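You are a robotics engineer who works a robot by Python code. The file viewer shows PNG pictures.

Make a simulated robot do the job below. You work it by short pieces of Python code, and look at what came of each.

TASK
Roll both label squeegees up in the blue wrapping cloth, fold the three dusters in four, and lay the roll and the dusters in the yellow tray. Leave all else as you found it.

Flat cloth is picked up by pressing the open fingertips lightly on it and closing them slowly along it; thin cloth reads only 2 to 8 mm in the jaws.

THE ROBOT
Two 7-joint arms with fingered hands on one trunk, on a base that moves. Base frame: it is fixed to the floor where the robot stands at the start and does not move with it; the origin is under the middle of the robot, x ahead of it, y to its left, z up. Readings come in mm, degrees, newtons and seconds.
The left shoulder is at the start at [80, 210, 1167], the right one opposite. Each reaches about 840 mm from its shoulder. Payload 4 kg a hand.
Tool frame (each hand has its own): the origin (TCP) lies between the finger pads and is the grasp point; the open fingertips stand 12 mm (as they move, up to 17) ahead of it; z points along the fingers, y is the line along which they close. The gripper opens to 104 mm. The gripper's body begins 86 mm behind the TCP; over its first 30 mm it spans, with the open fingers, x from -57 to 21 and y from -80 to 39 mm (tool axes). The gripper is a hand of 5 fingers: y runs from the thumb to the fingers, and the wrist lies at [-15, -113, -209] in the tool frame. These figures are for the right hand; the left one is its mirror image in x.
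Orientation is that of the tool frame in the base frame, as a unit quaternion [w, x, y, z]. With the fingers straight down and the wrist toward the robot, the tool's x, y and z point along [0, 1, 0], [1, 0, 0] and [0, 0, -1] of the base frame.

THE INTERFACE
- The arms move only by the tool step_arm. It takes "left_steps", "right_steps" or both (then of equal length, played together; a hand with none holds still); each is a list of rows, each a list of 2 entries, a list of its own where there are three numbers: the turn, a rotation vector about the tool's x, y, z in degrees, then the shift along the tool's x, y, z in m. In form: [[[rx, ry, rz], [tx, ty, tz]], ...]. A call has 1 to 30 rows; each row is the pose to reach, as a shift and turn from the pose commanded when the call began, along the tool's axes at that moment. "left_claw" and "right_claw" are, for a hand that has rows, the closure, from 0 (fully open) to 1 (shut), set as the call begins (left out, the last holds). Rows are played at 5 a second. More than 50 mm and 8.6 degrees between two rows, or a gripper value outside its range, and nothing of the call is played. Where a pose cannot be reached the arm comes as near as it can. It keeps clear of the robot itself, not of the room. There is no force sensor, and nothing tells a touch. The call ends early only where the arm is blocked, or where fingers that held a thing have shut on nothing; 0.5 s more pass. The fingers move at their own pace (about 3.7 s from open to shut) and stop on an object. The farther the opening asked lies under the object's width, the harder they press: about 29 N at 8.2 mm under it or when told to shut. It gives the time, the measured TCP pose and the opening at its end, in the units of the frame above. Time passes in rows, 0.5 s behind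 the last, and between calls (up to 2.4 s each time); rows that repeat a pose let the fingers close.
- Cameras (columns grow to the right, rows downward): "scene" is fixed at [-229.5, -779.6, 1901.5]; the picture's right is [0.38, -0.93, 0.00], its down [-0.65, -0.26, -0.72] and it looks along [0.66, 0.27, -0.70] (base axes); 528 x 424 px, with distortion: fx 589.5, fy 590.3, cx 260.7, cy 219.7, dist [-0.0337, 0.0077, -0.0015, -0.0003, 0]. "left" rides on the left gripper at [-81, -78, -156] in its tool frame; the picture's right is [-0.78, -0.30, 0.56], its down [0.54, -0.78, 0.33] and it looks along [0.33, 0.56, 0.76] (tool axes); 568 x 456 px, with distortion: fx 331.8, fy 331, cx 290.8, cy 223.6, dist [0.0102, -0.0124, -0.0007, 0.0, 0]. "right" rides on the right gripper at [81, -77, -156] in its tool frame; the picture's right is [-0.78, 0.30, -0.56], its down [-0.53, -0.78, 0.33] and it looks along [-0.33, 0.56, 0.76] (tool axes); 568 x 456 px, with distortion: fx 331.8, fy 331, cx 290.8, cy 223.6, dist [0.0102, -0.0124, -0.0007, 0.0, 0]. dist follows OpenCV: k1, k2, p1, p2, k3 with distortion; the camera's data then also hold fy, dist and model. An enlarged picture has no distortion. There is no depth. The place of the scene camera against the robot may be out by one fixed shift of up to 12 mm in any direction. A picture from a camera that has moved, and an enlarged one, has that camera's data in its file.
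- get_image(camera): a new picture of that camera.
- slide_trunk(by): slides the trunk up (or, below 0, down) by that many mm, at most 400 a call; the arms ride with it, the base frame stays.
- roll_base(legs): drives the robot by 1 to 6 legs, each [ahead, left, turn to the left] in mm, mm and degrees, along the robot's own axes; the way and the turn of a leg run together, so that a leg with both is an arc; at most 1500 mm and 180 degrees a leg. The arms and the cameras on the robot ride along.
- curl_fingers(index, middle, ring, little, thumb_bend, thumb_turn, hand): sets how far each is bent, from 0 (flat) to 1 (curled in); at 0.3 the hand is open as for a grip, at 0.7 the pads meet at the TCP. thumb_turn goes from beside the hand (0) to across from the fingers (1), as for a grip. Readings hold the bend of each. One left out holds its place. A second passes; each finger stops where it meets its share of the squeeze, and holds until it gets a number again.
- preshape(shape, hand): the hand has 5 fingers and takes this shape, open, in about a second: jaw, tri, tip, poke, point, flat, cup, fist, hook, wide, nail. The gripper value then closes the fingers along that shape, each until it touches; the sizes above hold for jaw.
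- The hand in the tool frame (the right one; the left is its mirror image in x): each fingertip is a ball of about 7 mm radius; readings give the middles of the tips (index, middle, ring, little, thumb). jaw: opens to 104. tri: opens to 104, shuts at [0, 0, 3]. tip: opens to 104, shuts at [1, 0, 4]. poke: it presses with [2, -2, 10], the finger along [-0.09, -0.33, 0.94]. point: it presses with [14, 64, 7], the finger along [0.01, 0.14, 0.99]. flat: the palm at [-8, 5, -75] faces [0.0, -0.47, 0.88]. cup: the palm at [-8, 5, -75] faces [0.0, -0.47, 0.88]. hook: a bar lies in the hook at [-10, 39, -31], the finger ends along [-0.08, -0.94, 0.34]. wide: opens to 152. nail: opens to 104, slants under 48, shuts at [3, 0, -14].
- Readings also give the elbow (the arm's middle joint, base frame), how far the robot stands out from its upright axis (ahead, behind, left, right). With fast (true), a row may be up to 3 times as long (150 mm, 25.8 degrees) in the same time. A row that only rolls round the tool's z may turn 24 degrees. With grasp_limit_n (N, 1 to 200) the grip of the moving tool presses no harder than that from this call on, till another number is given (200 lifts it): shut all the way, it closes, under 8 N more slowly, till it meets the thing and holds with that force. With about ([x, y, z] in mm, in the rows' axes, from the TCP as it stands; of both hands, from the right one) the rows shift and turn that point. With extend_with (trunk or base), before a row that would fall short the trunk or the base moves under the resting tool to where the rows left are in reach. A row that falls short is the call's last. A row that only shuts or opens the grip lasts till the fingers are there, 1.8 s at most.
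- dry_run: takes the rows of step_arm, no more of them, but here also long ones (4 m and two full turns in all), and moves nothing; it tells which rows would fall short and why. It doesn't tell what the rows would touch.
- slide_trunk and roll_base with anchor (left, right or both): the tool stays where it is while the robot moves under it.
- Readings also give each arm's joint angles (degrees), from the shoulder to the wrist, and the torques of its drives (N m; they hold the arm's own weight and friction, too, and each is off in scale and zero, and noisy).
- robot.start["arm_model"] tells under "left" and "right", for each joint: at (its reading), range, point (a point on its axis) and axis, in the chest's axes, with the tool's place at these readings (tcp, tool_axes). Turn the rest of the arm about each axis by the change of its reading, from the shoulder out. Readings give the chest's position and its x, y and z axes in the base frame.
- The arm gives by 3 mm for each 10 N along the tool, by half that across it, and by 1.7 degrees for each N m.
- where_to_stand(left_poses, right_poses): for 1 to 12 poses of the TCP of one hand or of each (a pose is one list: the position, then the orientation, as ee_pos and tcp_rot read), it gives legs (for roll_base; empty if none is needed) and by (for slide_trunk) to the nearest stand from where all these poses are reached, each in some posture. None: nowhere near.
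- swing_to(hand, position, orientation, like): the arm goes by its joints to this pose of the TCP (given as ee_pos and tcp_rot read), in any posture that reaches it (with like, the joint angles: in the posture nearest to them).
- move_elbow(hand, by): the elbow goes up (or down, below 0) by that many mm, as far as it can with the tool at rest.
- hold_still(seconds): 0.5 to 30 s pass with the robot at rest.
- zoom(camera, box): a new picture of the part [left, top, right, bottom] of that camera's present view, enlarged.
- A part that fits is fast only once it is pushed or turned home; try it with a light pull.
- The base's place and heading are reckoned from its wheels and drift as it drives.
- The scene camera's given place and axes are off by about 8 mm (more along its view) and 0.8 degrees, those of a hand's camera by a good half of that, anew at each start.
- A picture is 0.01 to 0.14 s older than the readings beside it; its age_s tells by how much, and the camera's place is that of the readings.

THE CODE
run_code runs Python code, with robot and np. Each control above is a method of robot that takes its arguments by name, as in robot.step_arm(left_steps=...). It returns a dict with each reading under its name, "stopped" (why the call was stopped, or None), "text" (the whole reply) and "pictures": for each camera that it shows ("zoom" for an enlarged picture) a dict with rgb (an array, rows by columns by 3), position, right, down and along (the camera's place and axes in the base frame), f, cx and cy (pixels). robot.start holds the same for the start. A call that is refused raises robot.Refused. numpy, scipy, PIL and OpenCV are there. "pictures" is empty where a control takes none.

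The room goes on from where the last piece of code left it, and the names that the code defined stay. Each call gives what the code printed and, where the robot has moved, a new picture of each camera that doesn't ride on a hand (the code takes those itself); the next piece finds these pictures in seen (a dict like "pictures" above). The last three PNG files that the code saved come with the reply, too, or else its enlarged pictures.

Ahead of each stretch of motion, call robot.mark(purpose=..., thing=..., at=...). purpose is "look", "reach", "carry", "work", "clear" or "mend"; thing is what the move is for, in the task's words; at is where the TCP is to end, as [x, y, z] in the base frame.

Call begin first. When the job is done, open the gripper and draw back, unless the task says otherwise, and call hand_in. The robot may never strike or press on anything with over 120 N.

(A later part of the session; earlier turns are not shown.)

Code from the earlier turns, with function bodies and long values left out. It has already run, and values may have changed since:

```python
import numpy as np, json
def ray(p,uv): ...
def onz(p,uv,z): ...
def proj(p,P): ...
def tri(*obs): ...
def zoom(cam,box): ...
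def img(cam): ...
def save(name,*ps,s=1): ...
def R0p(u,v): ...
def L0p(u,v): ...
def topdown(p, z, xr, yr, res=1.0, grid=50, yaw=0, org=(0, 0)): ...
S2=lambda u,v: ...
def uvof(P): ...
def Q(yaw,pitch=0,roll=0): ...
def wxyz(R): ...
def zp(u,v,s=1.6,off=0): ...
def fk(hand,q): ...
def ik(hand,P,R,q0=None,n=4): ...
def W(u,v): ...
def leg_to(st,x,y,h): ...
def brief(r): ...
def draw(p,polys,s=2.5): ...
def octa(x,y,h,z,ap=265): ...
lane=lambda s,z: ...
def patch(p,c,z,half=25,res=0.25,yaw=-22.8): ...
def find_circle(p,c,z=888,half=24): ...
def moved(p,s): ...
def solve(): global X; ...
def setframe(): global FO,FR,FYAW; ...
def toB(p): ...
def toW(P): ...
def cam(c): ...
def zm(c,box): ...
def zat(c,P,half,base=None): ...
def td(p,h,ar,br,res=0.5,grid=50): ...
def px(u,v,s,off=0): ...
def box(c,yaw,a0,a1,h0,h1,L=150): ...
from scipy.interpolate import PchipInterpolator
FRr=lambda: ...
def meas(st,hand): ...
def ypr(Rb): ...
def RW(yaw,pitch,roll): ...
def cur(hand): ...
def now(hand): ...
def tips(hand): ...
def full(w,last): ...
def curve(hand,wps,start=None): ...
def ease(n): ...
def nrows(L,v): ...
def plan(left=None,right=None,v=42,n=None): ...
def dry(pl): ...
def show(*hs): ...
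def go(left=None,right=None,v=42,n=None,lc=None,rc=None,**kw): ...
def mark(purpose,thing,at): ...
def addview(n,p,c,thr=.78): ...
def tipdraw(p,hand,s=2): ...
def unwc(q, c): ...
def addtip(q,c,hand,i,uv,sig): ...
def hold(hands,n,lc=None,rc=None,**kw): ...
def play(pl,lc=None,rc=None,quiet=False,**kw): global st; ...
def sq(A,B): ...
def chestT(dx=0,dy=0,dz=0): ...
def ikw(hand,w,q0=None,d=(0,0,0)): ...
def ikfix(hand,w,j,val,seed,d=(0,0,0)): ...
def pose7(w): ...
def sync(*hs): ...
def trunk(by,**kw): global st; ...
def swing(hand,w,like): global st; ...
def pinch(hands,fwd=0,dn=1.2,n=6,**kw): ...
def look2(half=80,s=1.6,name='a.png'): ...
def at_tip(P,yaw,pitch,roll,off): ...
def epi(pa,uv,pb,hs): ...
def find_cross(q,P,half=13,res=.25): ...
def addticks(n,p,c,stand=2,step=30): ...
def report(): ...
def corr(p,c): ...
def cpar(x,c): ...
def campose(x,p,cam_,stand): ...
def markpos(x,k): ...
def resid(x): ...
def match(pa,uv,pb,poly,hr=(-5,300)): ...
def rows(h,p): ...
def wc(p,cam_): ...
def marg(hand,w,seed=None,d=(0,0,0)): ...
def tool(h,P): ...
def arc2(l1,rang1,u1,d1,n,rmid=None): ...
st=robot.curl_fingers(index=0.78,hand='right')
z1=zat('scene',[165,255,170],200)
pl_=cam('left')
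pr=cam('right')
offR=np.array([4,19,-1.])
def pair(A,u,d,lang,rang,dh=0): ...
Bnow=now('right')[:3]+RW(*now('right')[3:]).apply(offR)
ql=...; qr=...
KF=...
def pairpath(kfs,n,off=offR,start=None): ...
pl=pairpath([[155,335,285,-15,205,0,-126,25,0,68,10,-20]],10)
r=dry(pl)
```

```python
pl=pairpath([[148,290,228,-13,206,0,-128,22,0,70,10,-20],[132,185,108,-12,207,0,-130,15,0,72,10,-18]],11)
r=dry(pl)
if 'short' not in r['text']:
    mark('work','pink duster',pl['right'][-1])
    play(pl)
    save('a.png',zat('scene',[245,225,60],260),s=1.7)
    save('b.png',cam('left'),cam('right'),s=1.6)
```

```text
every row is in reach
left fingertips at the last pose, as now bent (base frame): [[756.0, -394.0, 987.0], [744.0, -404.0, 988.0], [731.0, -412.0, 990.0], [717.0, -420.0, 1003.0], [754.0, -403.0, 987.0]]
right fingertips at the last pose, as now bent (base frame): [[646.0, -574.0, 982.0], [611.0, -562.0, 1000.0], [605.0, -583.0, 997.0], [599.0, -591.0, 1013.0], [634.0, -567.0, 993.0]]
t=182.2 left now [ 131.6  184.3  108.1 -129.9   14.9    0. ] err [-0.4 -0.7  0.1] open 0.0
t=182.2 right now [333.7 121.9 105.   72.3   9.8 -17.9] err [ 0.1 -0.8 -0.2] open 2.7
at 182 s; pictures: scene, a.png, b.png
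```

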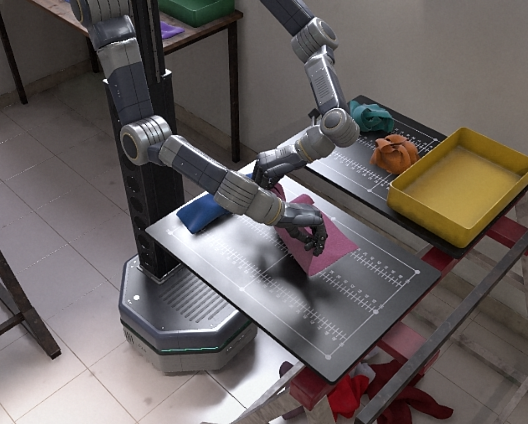

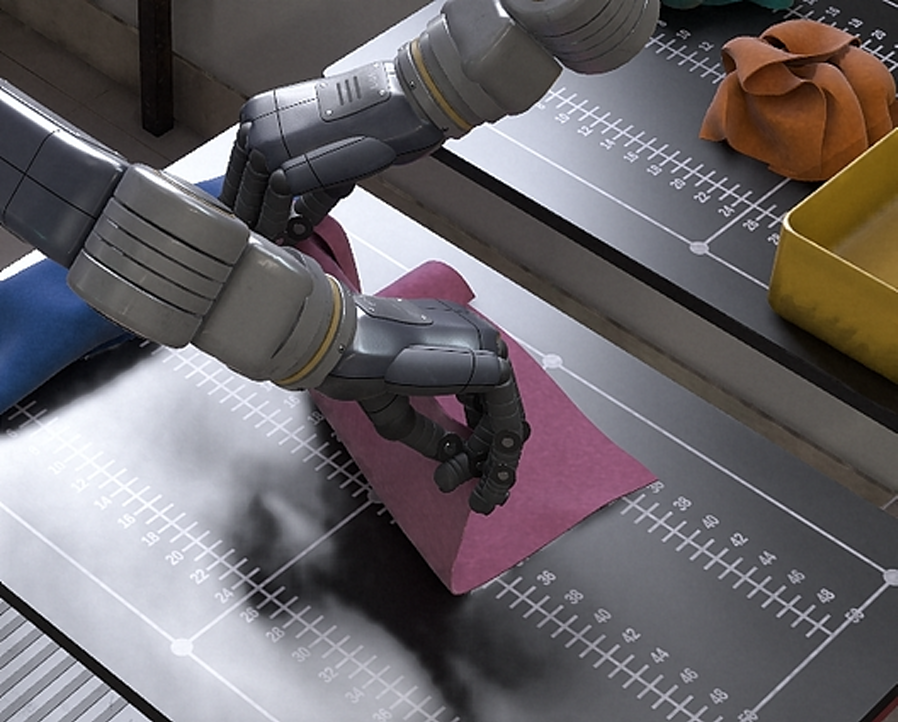

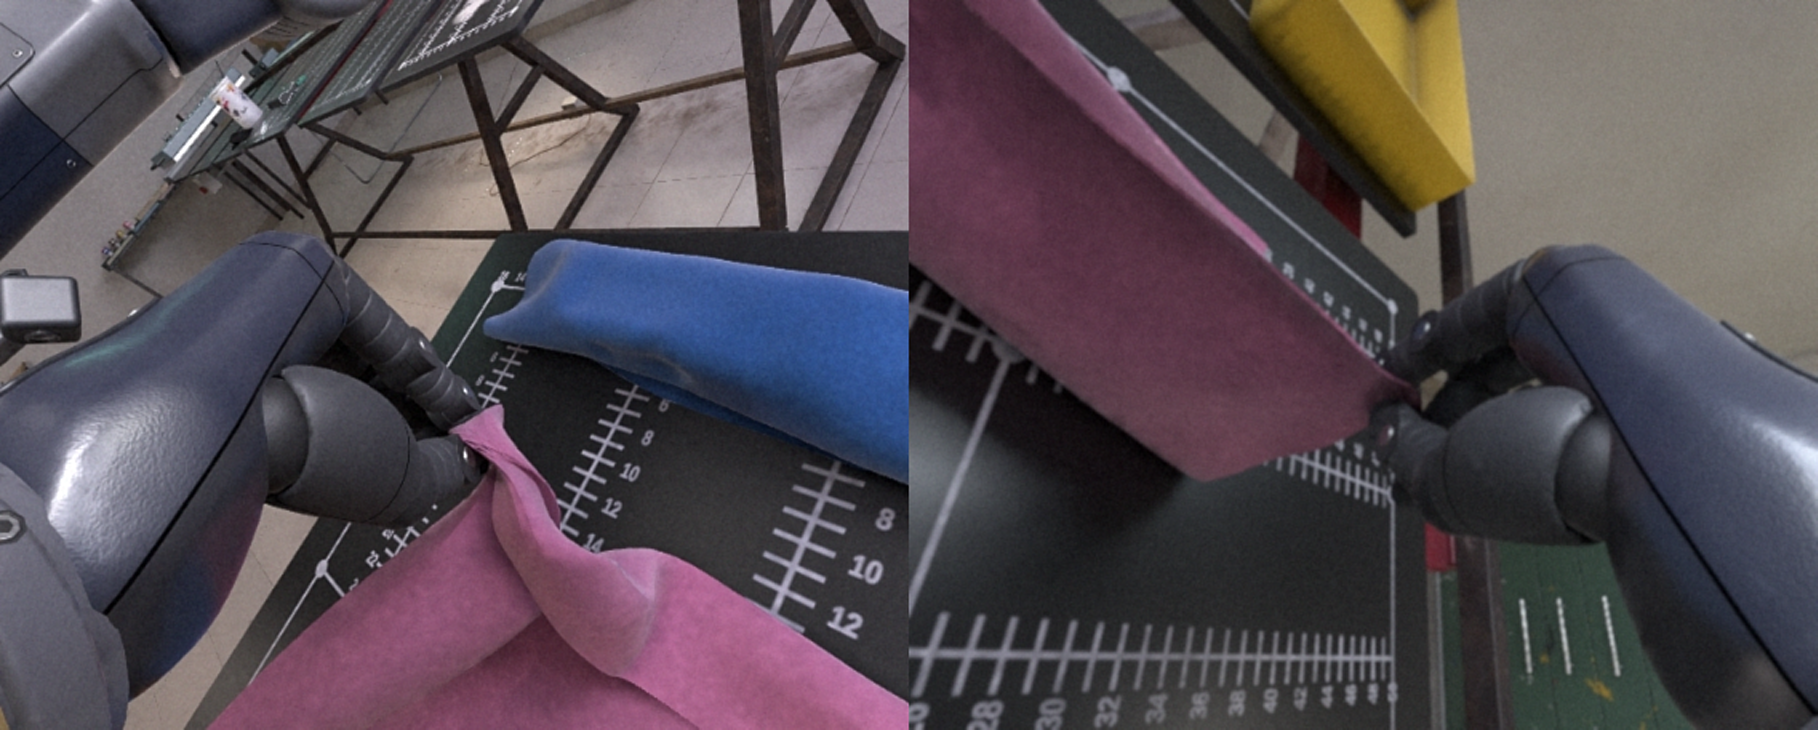

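```python
pl=pairpath([[132,185,125,-12,200,0,-25,12,0,72,10,-18]],16)
r=dry(pl)
if 'short' not in r['text']:
    mark('mend','pink duster',pl['left'][-1])
    play(pl)
    save('a.png',zat('scene',[215,235,60],220),s=1.7)
    save('b.png',cam('left'),cam('right'),s=1.6)
```

```text
every row is in reach
left fingertips at the last pose, as now bent (base frame): [[751.0, -398.0, 1004.0], [763.0, -407.0, 1005.0], [774.0, -417.0, 1007.0], [785.0, -429.0, 1020.0], [760.0, -397.0, 1005.0]]
right fingertips at the last pose, as now bent (base frame): [[650.0, -568.0, 999.0], [615.0, -556.0, 1017.0], [609.0, -577.0, 1014.0], [603.0, -585.0, 1030.0], [638.0, -561.0, 1010.0]]
t=185.9 left now [133.3 184.8 127.6 -25.   12.7  -0.2] err [ 1.3 -0.2  2.6] open 0.0
t=185.9 right now [325.1 124.4 122.5  72.6   9.7 -17.8] err [-1.7  0.2  0.3] open 2.2
at 186 s; pictures: scene, a.png, b.png
```

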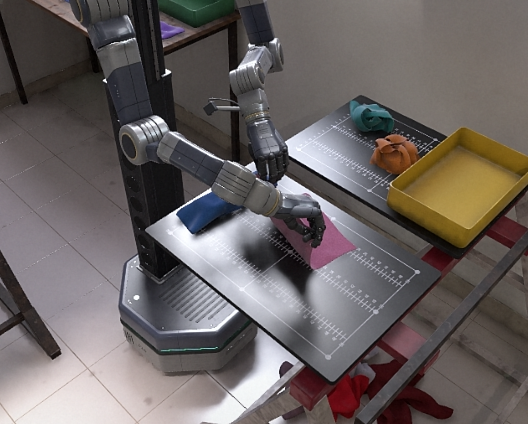

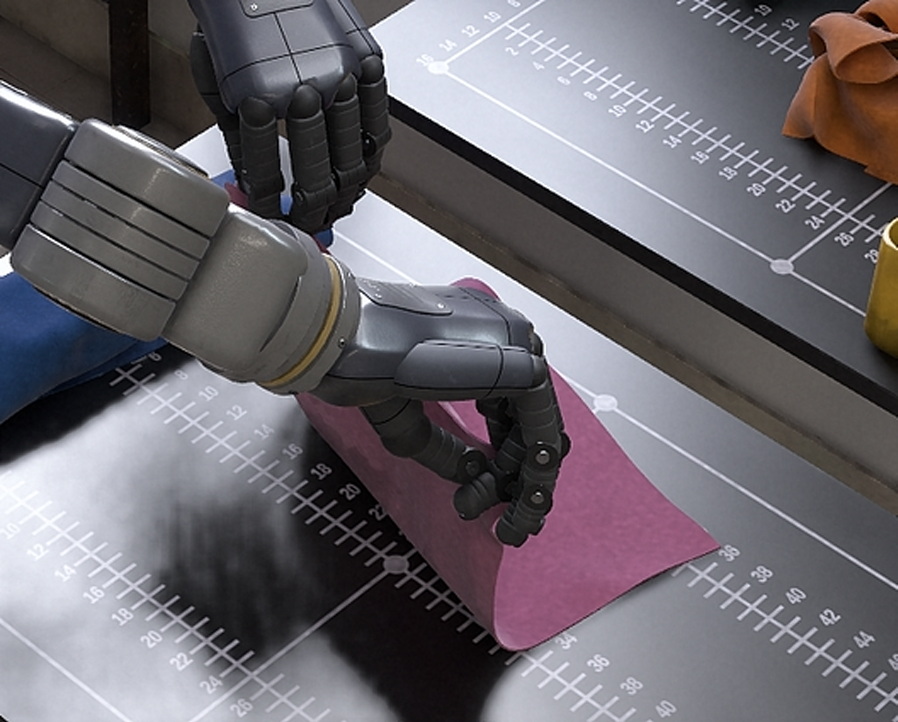

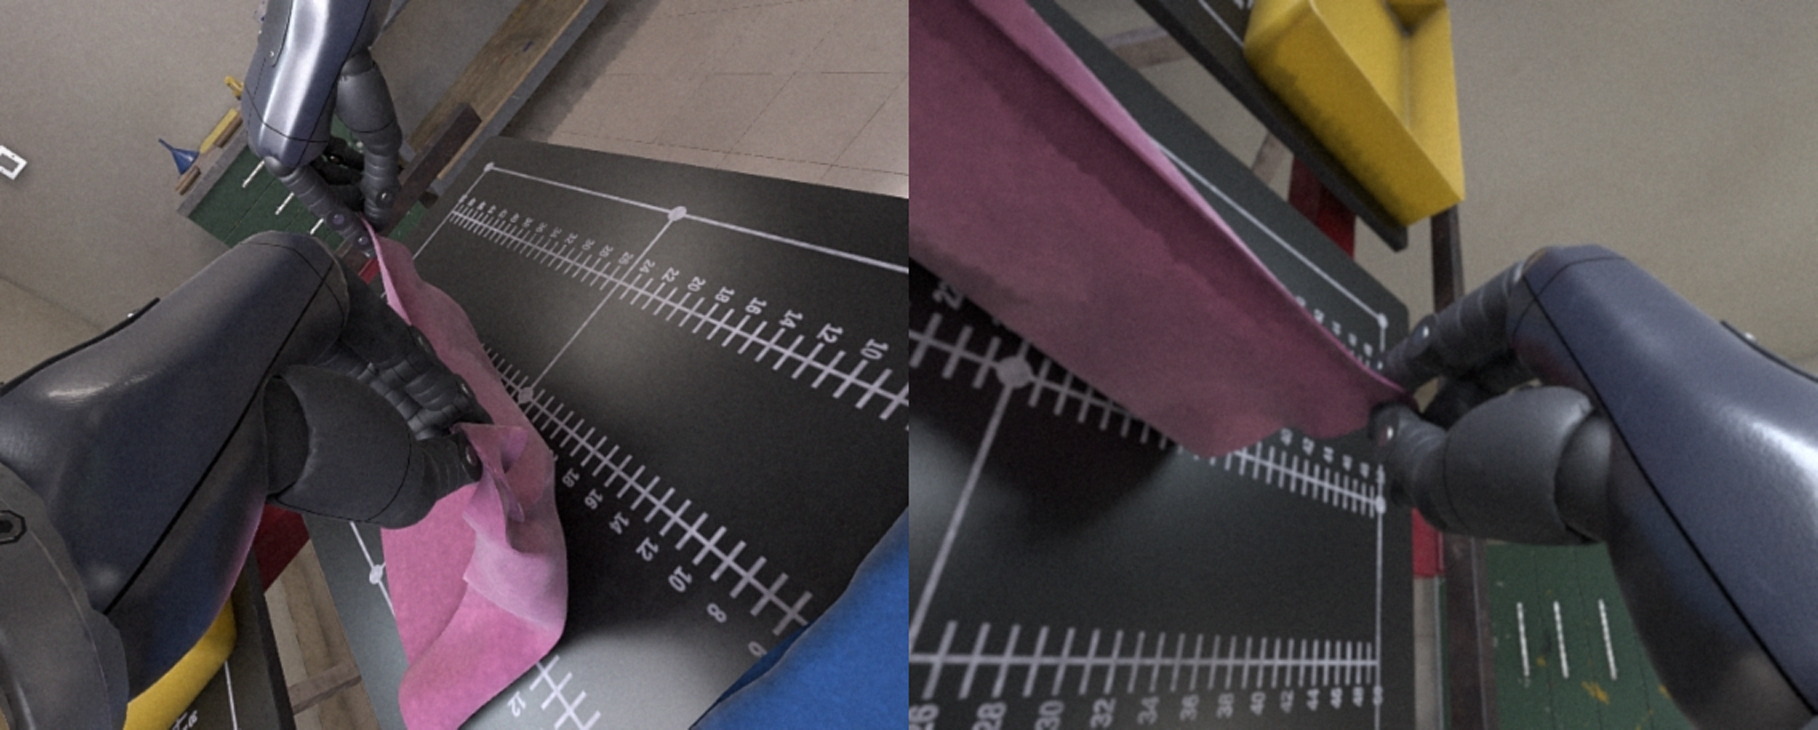

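```python
z1=zat('left',now('left')[:3]-[0,0,25],55);z2=zat('right',now('right')[:3],45)
save('a.png',z1,z2,s=1.6)
z3=zat('left',[150,235,30],130);z4=zat('scene',now('left')[:3],60)
save('b.png',z3,z4,s=1.6)
print(st['left_joint torques'],st['right_joint torques'],st['right_fingertips'])
```

```text
[-0.39, 4.07, -0.13, 5.95, 0.01, 0.17, 0.36] [1.54, 17.61, 2.72, 4.65, 0.48, 2.42, -0.16] [[7.6, 23.1, 8.0], [-9.9, -6.8, -10.8], [-28.3, 0.0, 0.1], [-42.8, 1.2, -12.2], [1.9, 11.7, -3.7]]
at 186 s; pictures: a.png, b.png
```

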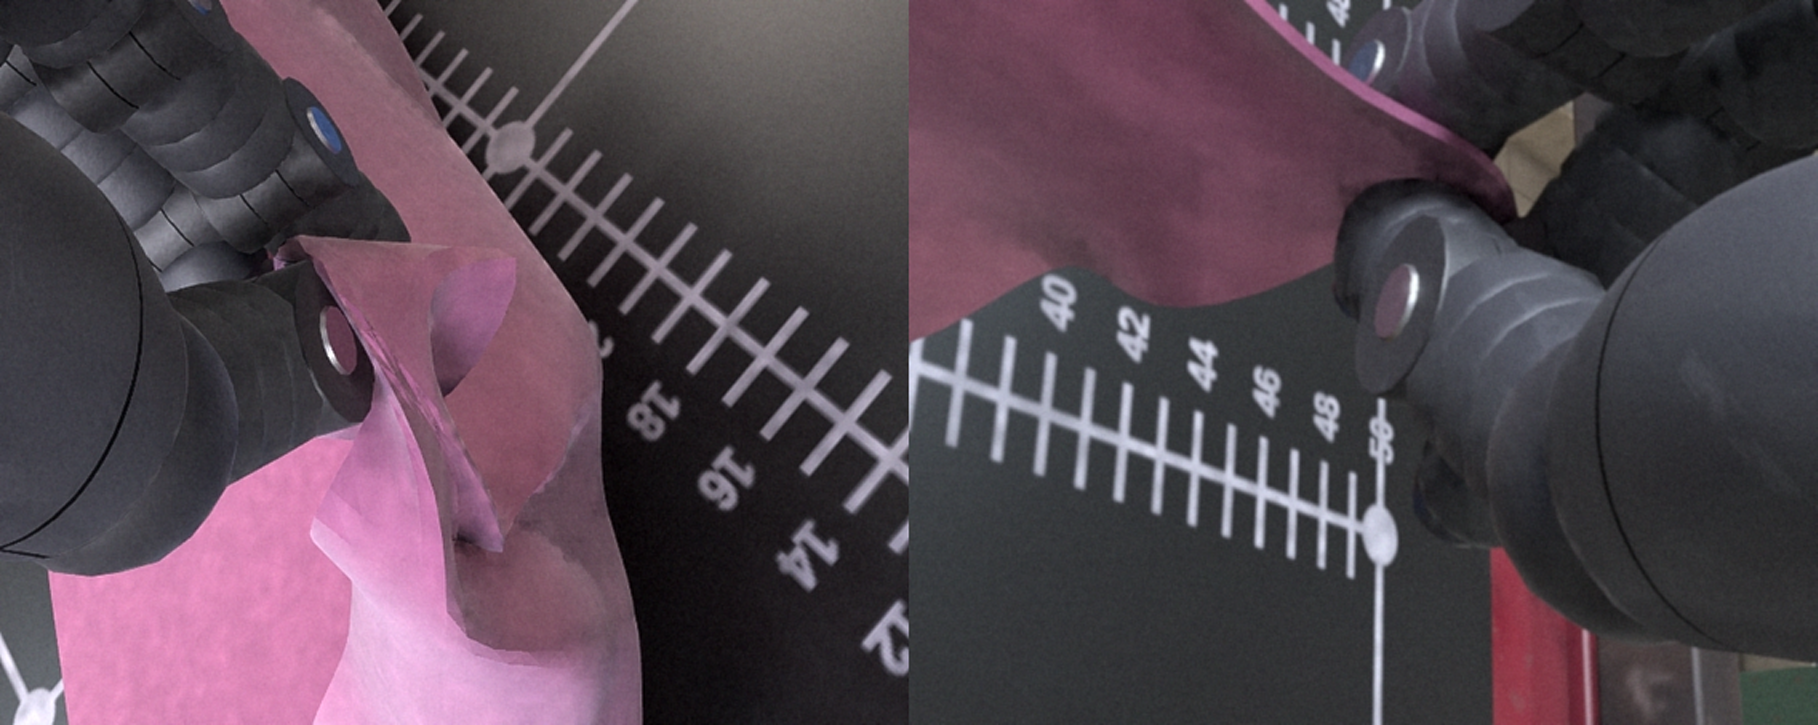

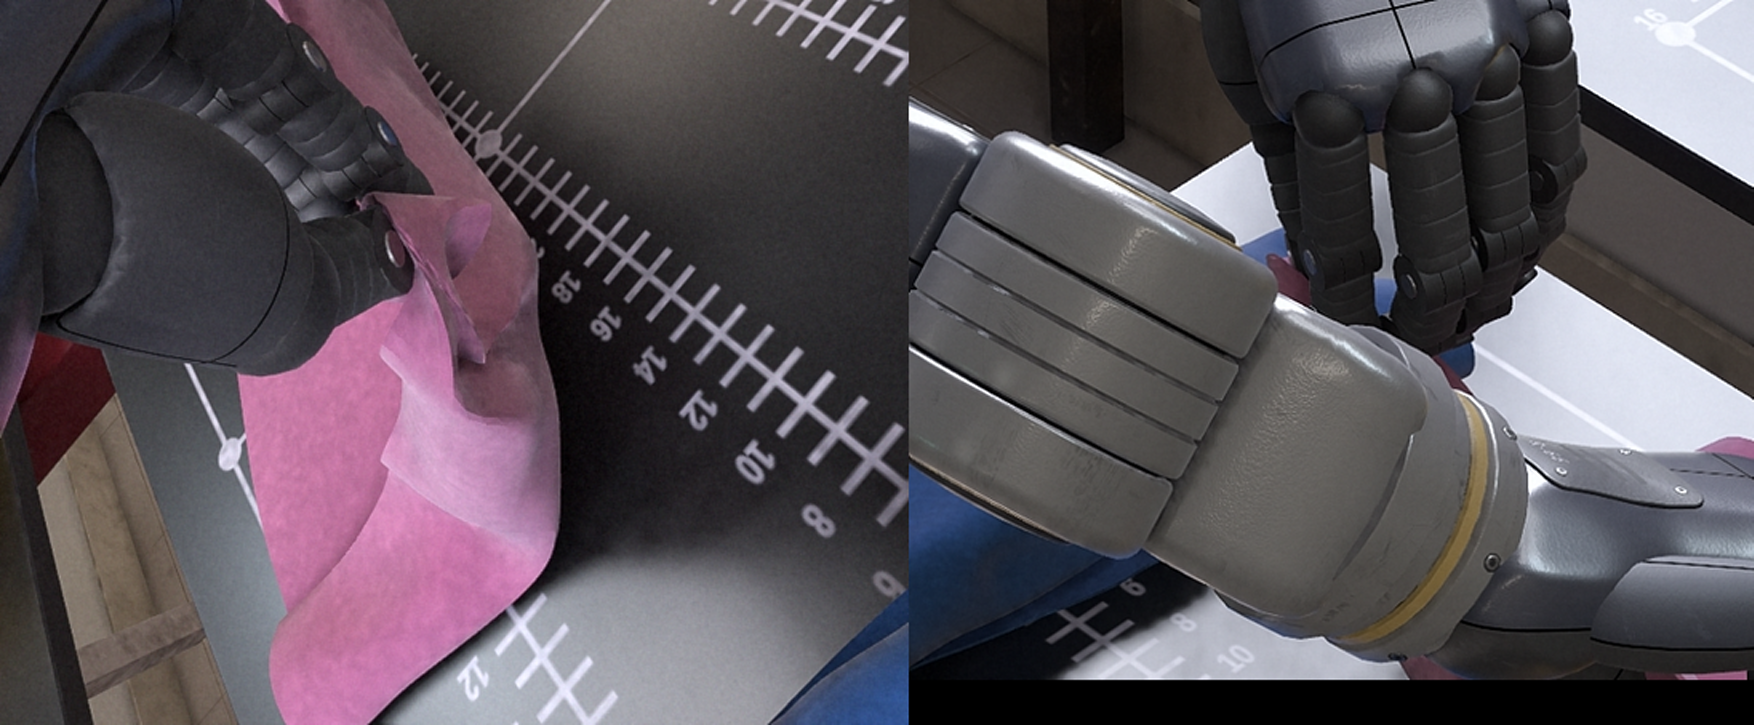

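```python
pl=pairpath([[140,225,190,-12,192,0,-25,15,0,71,10,-19],[152,310,285,-13,192,0,-25,20,0,69,10,-20]],10)
r=dry(pl)
if 'short' not in r['text']:
    mark('mend','pink duster',pl['left'][-1])
    play(pl)
    save('a.png',zat('scene',[235,295,160],240),s=1.7)
    save('b.png',cam('left'),cam('right'),s=1.6)
```

```text
every row is in reach
left fingertips at the last pose, as now bent (base frame): [[858.0, -464.0, 1165.0], [872.0, -472.0, 1164.0], [883.0, -482.0, 1167.0], [895.0, -493.0, 1180.0], [867.0, -461.0, 1164.0]]
right fingertips at the last pose, as now bent (base frame): [[760.0, -623.0, 1158.0], [727.0, -611.0, 1178.0], [719.0, -631.0, 1175.0], [713.0, -639.0, 1191.0], [748.0, -617.0, 1170.0]]
t=189.1 left now [152.6 310.  284.6 -25.   19.8   0. ] err [ 0.6 -0.  -0.4] open 0.0
t=189.1 right now [337.1 247.8 282.6  68.9  10.1 -19.9] err [-0.3  0.2  0.3] open 2.4
at 190 s; pictures: scene, a.png, b.png
```

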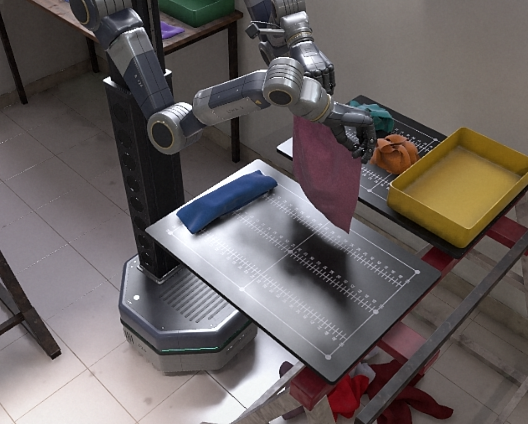

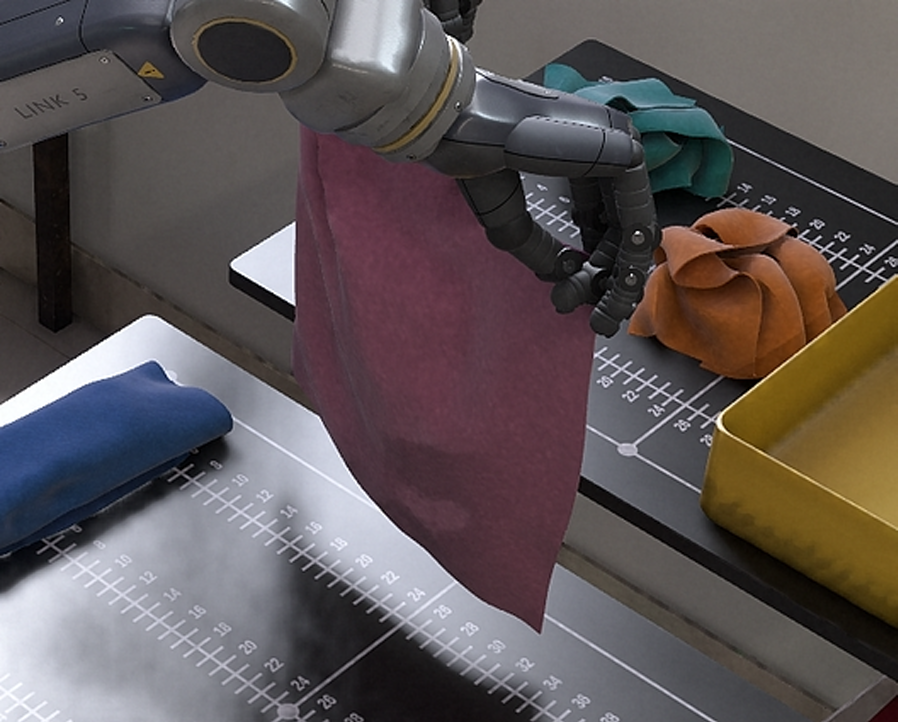

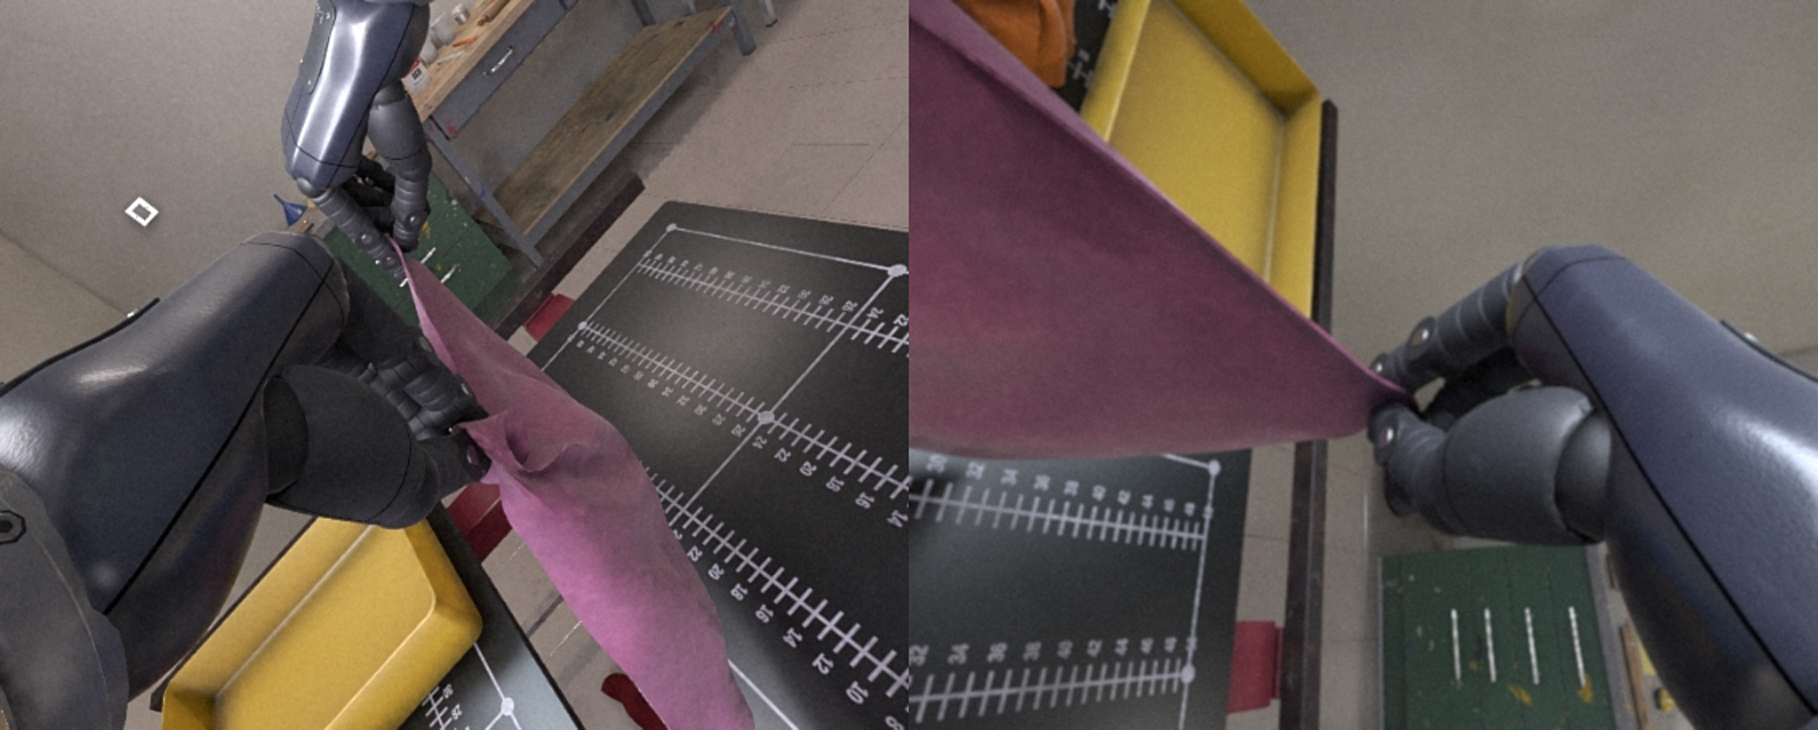

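```python
z1=zat('scene',[150,330,130],130);z2=zm('left',[284,228,568,456])
save('a.png',z1,z2,s=1.7)
zS=zat('scene',[235,295,160],240)
for h_ in (40,60,80,100): print(onz(zS,px(296,374,1.7),h_),onz(zS,px(540,632,1.7),h_))
```

```text
[ 88.1 341.8  40. ] [331.7 272.4  40. ]
[103.8 323.2  60. ] [342.4 255.2  60. ]
[119.5 304.6  80. ] [353.2 238.   80. ]
[135.2 286.  100. ] [363.9 220.8 100. ]
at 191 s; pictures: a.png
```

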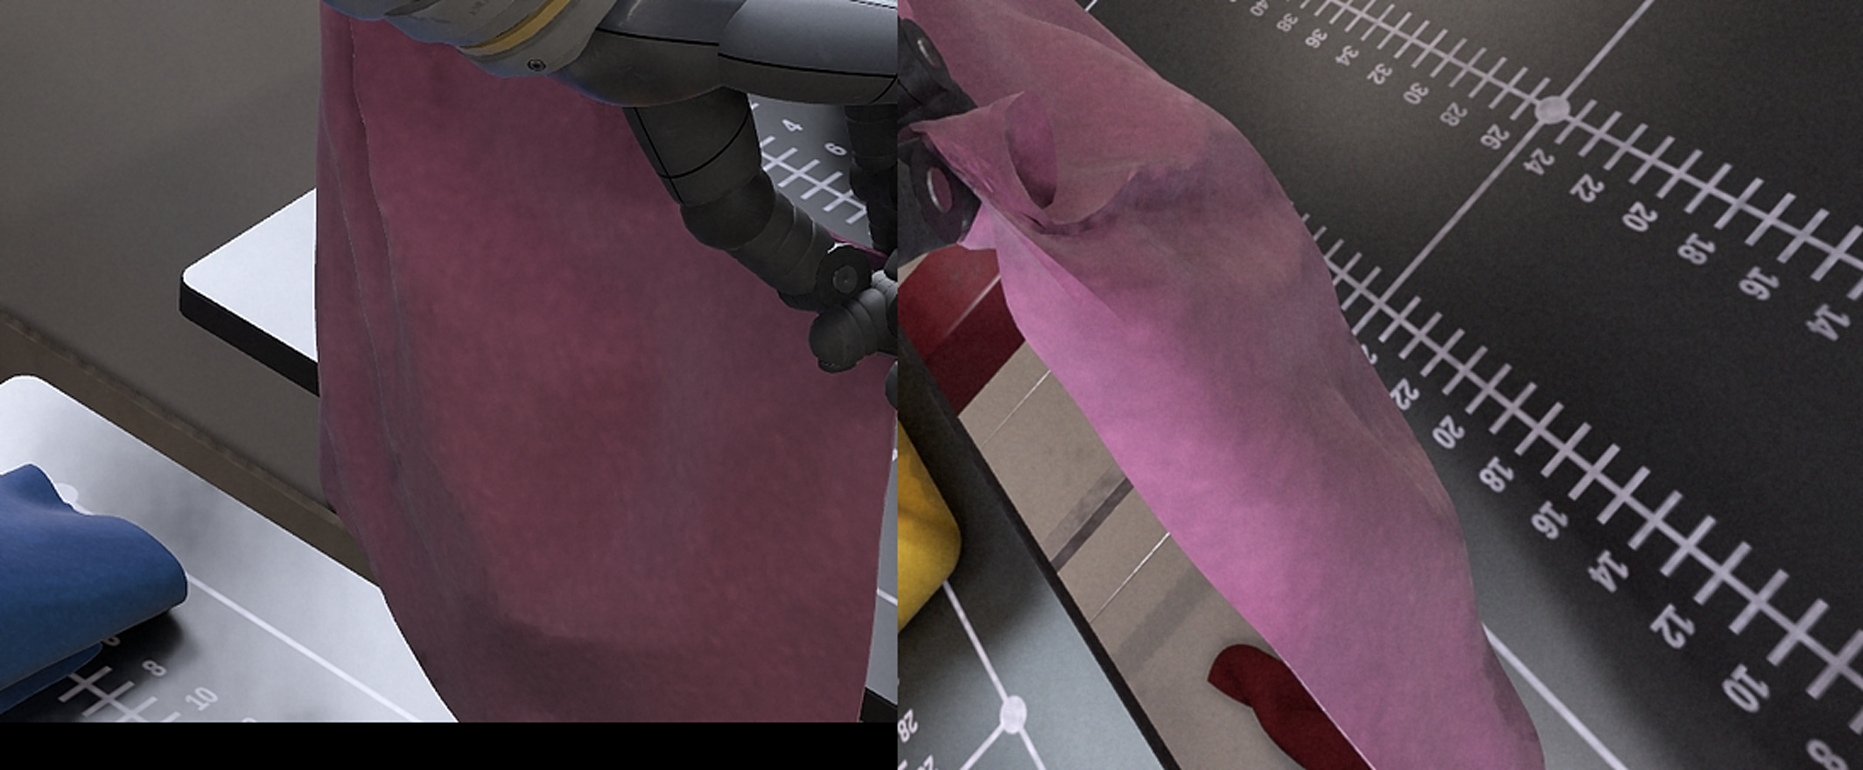

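```python
pl=pairpath([[146,275,232,-12,192,0,-25,18,0,70,10,-20],[130,172,115,-12,193,0,-25,12,0,72,10,-18],[119,105,48,-12,193,-3,-27,8,0,72,10,-15],[113,66,26,-12,193,-6,-30,5,0,72,10,-15]],17)
r=dry(pl)
if 'short' not in r['text']:
    mark('work','pink duster',pl['right'][-1])
    play(pl)
    print(tips('left'),tips('right'))
    save('a.png',zat('scene',[225,165,20],260),s=1.7)
    save('b.png',cam('left'),cam('right'),s=1.6)
```

```text
every row is in reach
left fingertips at the last pose, as now bent (base frame): [[646.0, -337.0, 905.0], [659.0, -346.0, 906.0], [669.0, -357.0, 909.0], [677.0, -371.0, 921.0], [656.0, -334.0, 906.0]]
right fingertips at the last pose, as now bent (base frame): [[550.0, -499.0, 894.0], [515.0, -489.0, 912.0], [509.0, -510.0, 907.0], [502.0, -519.0, 923.0], [537.0, -494.0, 905.0]]
t=195.9 left now [112.7  65.9  26.6 -29.6   5.1  -0.1] err [-0.3 -0.1  0.6] open 0.0
t=195.9 right now [300.5   6.2  16.7  71.9  10.1 -15. ] err [-0.3 -0.5 -0.2] open 2.4
[[114.9  61.   23.3]
 [118.7  76.2  24. ]
 [125.3  90.2  26.5]
 [134.7 103.1  38.6]
 [108.5  69.7  24.7]] [[300.9  31.5  10.8]
 [304.5  -4.2  28.4]
 [326.5  -2.3  23.9]
 [336.4  -6.6  39.6]
 [300.7  17.5  21.7]]
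at 196 s; pictures: scene, a.png, b.png
```

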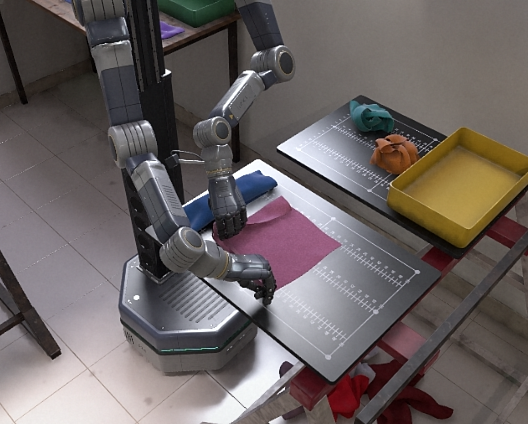

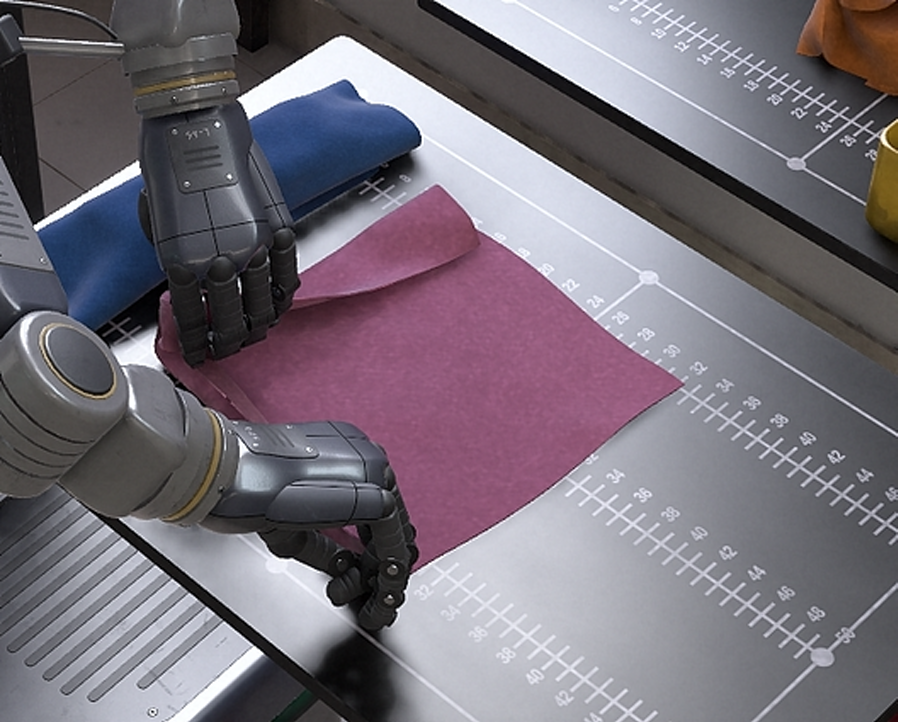

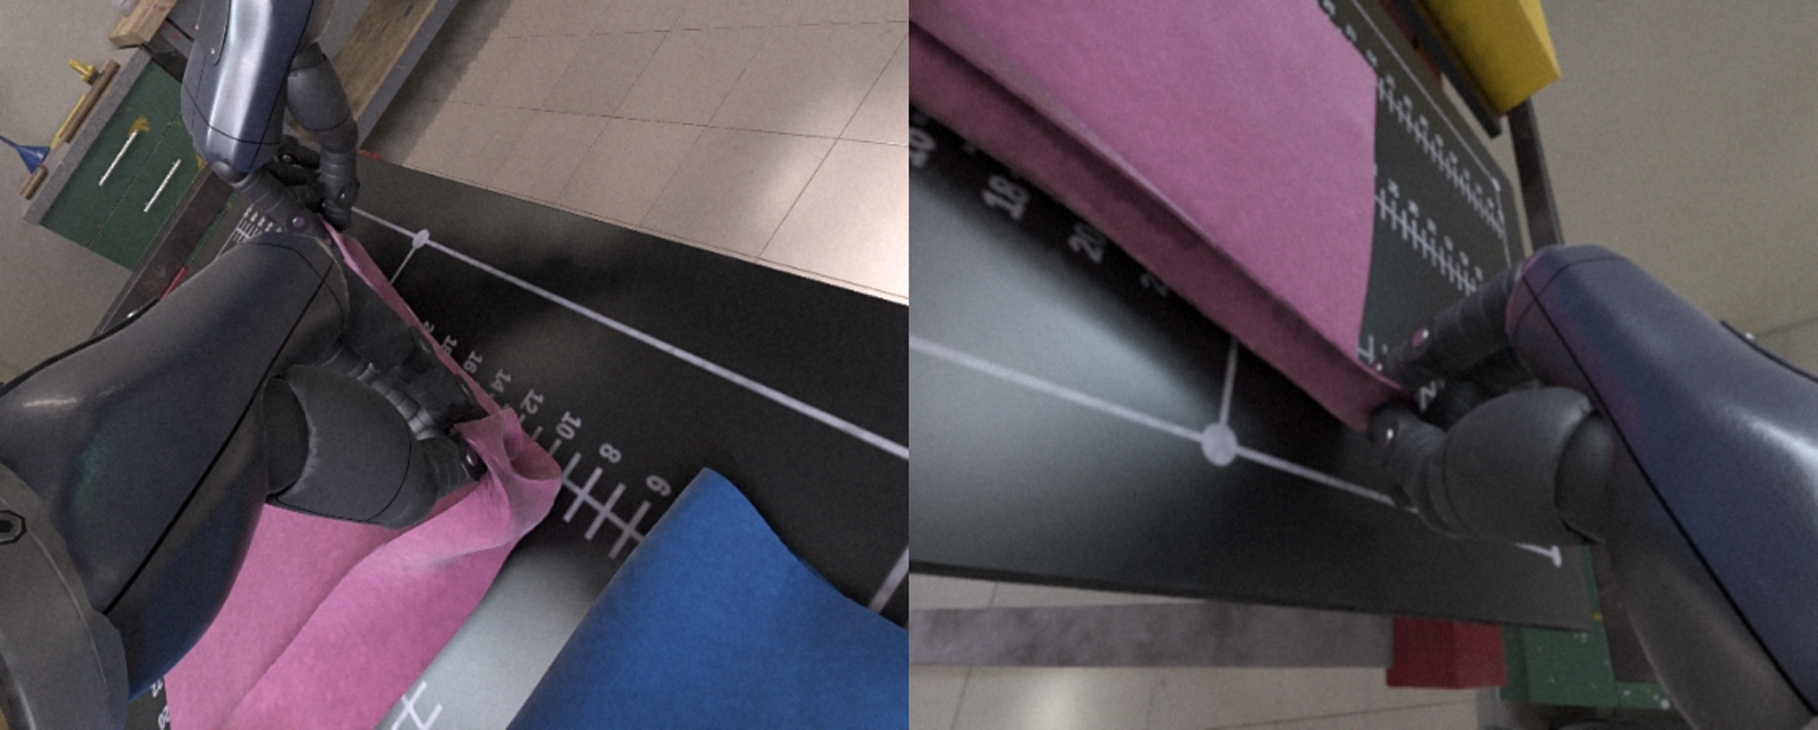

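```python
l=cur('left');r_=cur('right')
wl=[120,260,150,-30,5,0];wr=[215,-10,140,45,5,-5]
P2=plan(left=[l+[-6,-4,35,0,0,0],wl],right=[r_+[0,-8,35,0,0,0],wr],n=9)
pl={'left':np.vstack([l+[-1,-1,0,0,0,0],l+[-3,-2,0,0,0,0],l+[-4,-3,1,0,0,0],P2['left']]),'right':np.vstack([r_,r_+[0,-1,1,0,0,0],r_+[0,-2,3,0,0,0],P2['right']])}
r=dry(pl)
if 'short' not in r['text']:
    mark('clear','pink duster',wl)
    play(pl,lc=.62,rc=.62)
    save('a.png',zat('scene',[200,165,10],200),s=1.7)
    save('b.png',cam('left'),cam('right'),s=1.6)
```

```text
every row is in reach
left fingertips at the last pose, as now bent (base frame): [[824.0, -415.0, 1029.0], [837.0, -424.0, 1030.0], [846.0, -435.0, 1033.0], [855.0, -449.0, 1045.0], [833.0, -412.0, 1030.0]]
right fingertips at the last pose, as now bent (base frame): [[560.0, -422.0, 1016.0], [531.0, -400.0, 1034.0], [517.0, -414.0, 1025.0], [505.0, -421.0, 1039.0], [550.0, -413.0, 1028.0]]
t=198.9 left now [119.7 260.4 149.7 -30.1   4.8   0. ] err [-0.3  0.4 -0.3] open 37.9
t=198.9 right now [215.   -9.5 140.4  45.    4.9  -5.2] err [0.  0.5 0.4] open 39.4
at 199 s; pictures: scene, a.png, b.png
```

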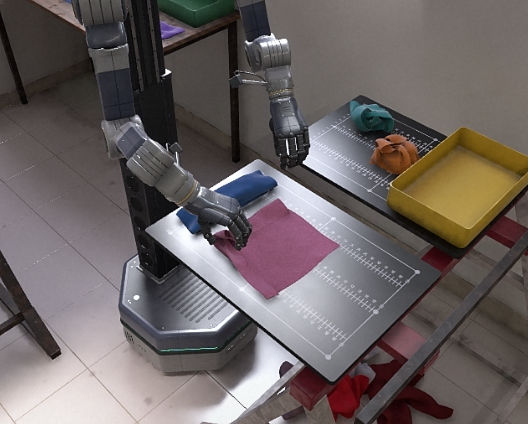

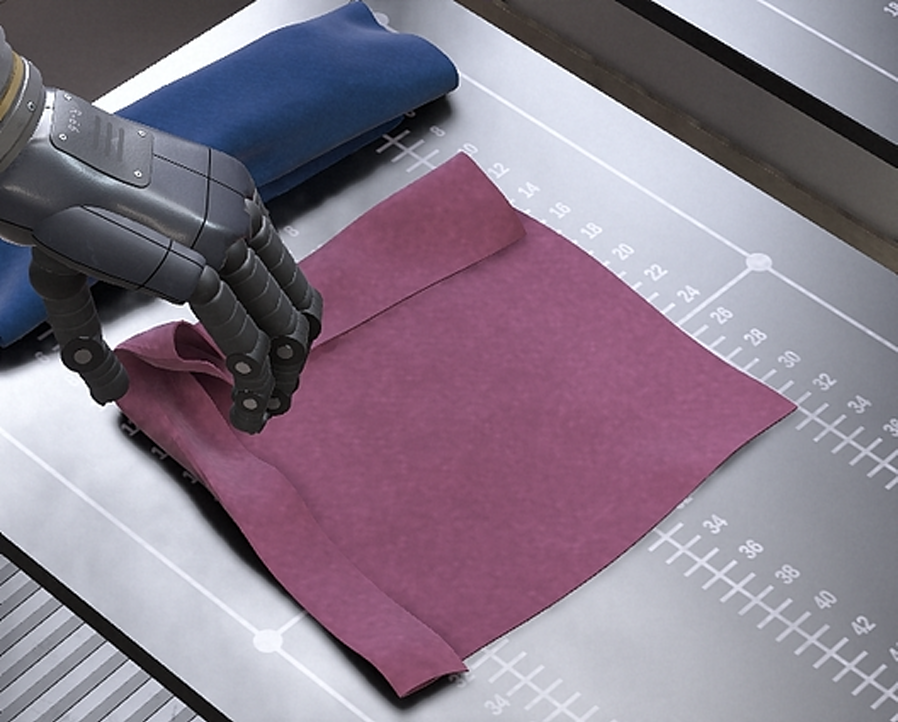

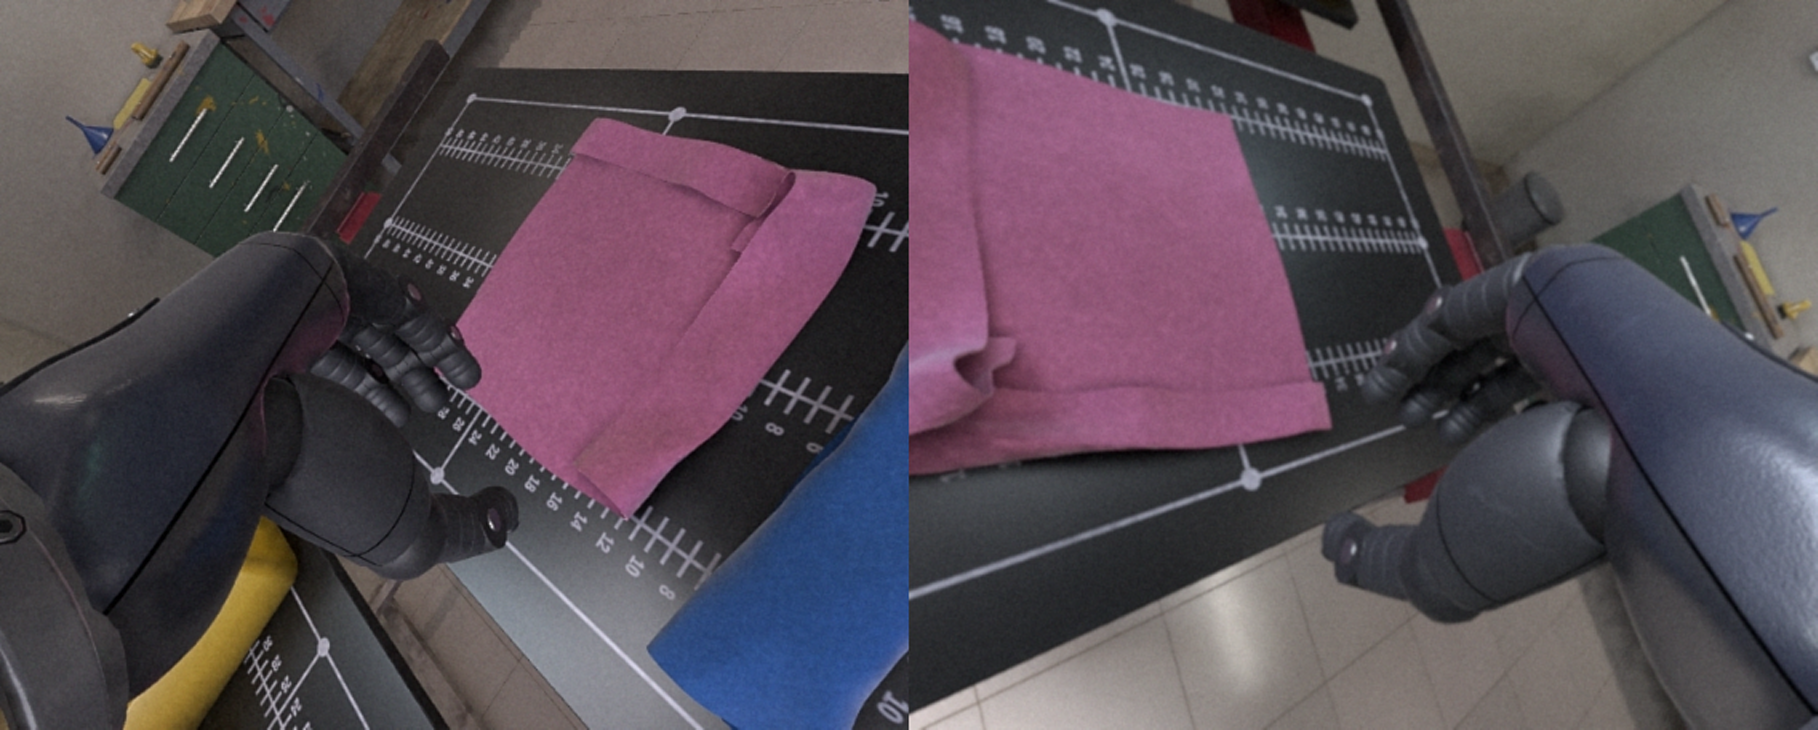

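```python
z1=zat('left',[125,90,15],70);z2=zat('right',[125,90,15],70)
save('a.png',z1,z2,s=1.6)
pL=cam('left');zS=zat('scene',[200,165,10],200)
save('b.png',td(pL,3,(60,360),(0,330),.4),td(zS,3,(60,360),(0,330),.4))
```

```text
at 199 s; pictures: a.png, b.png
```

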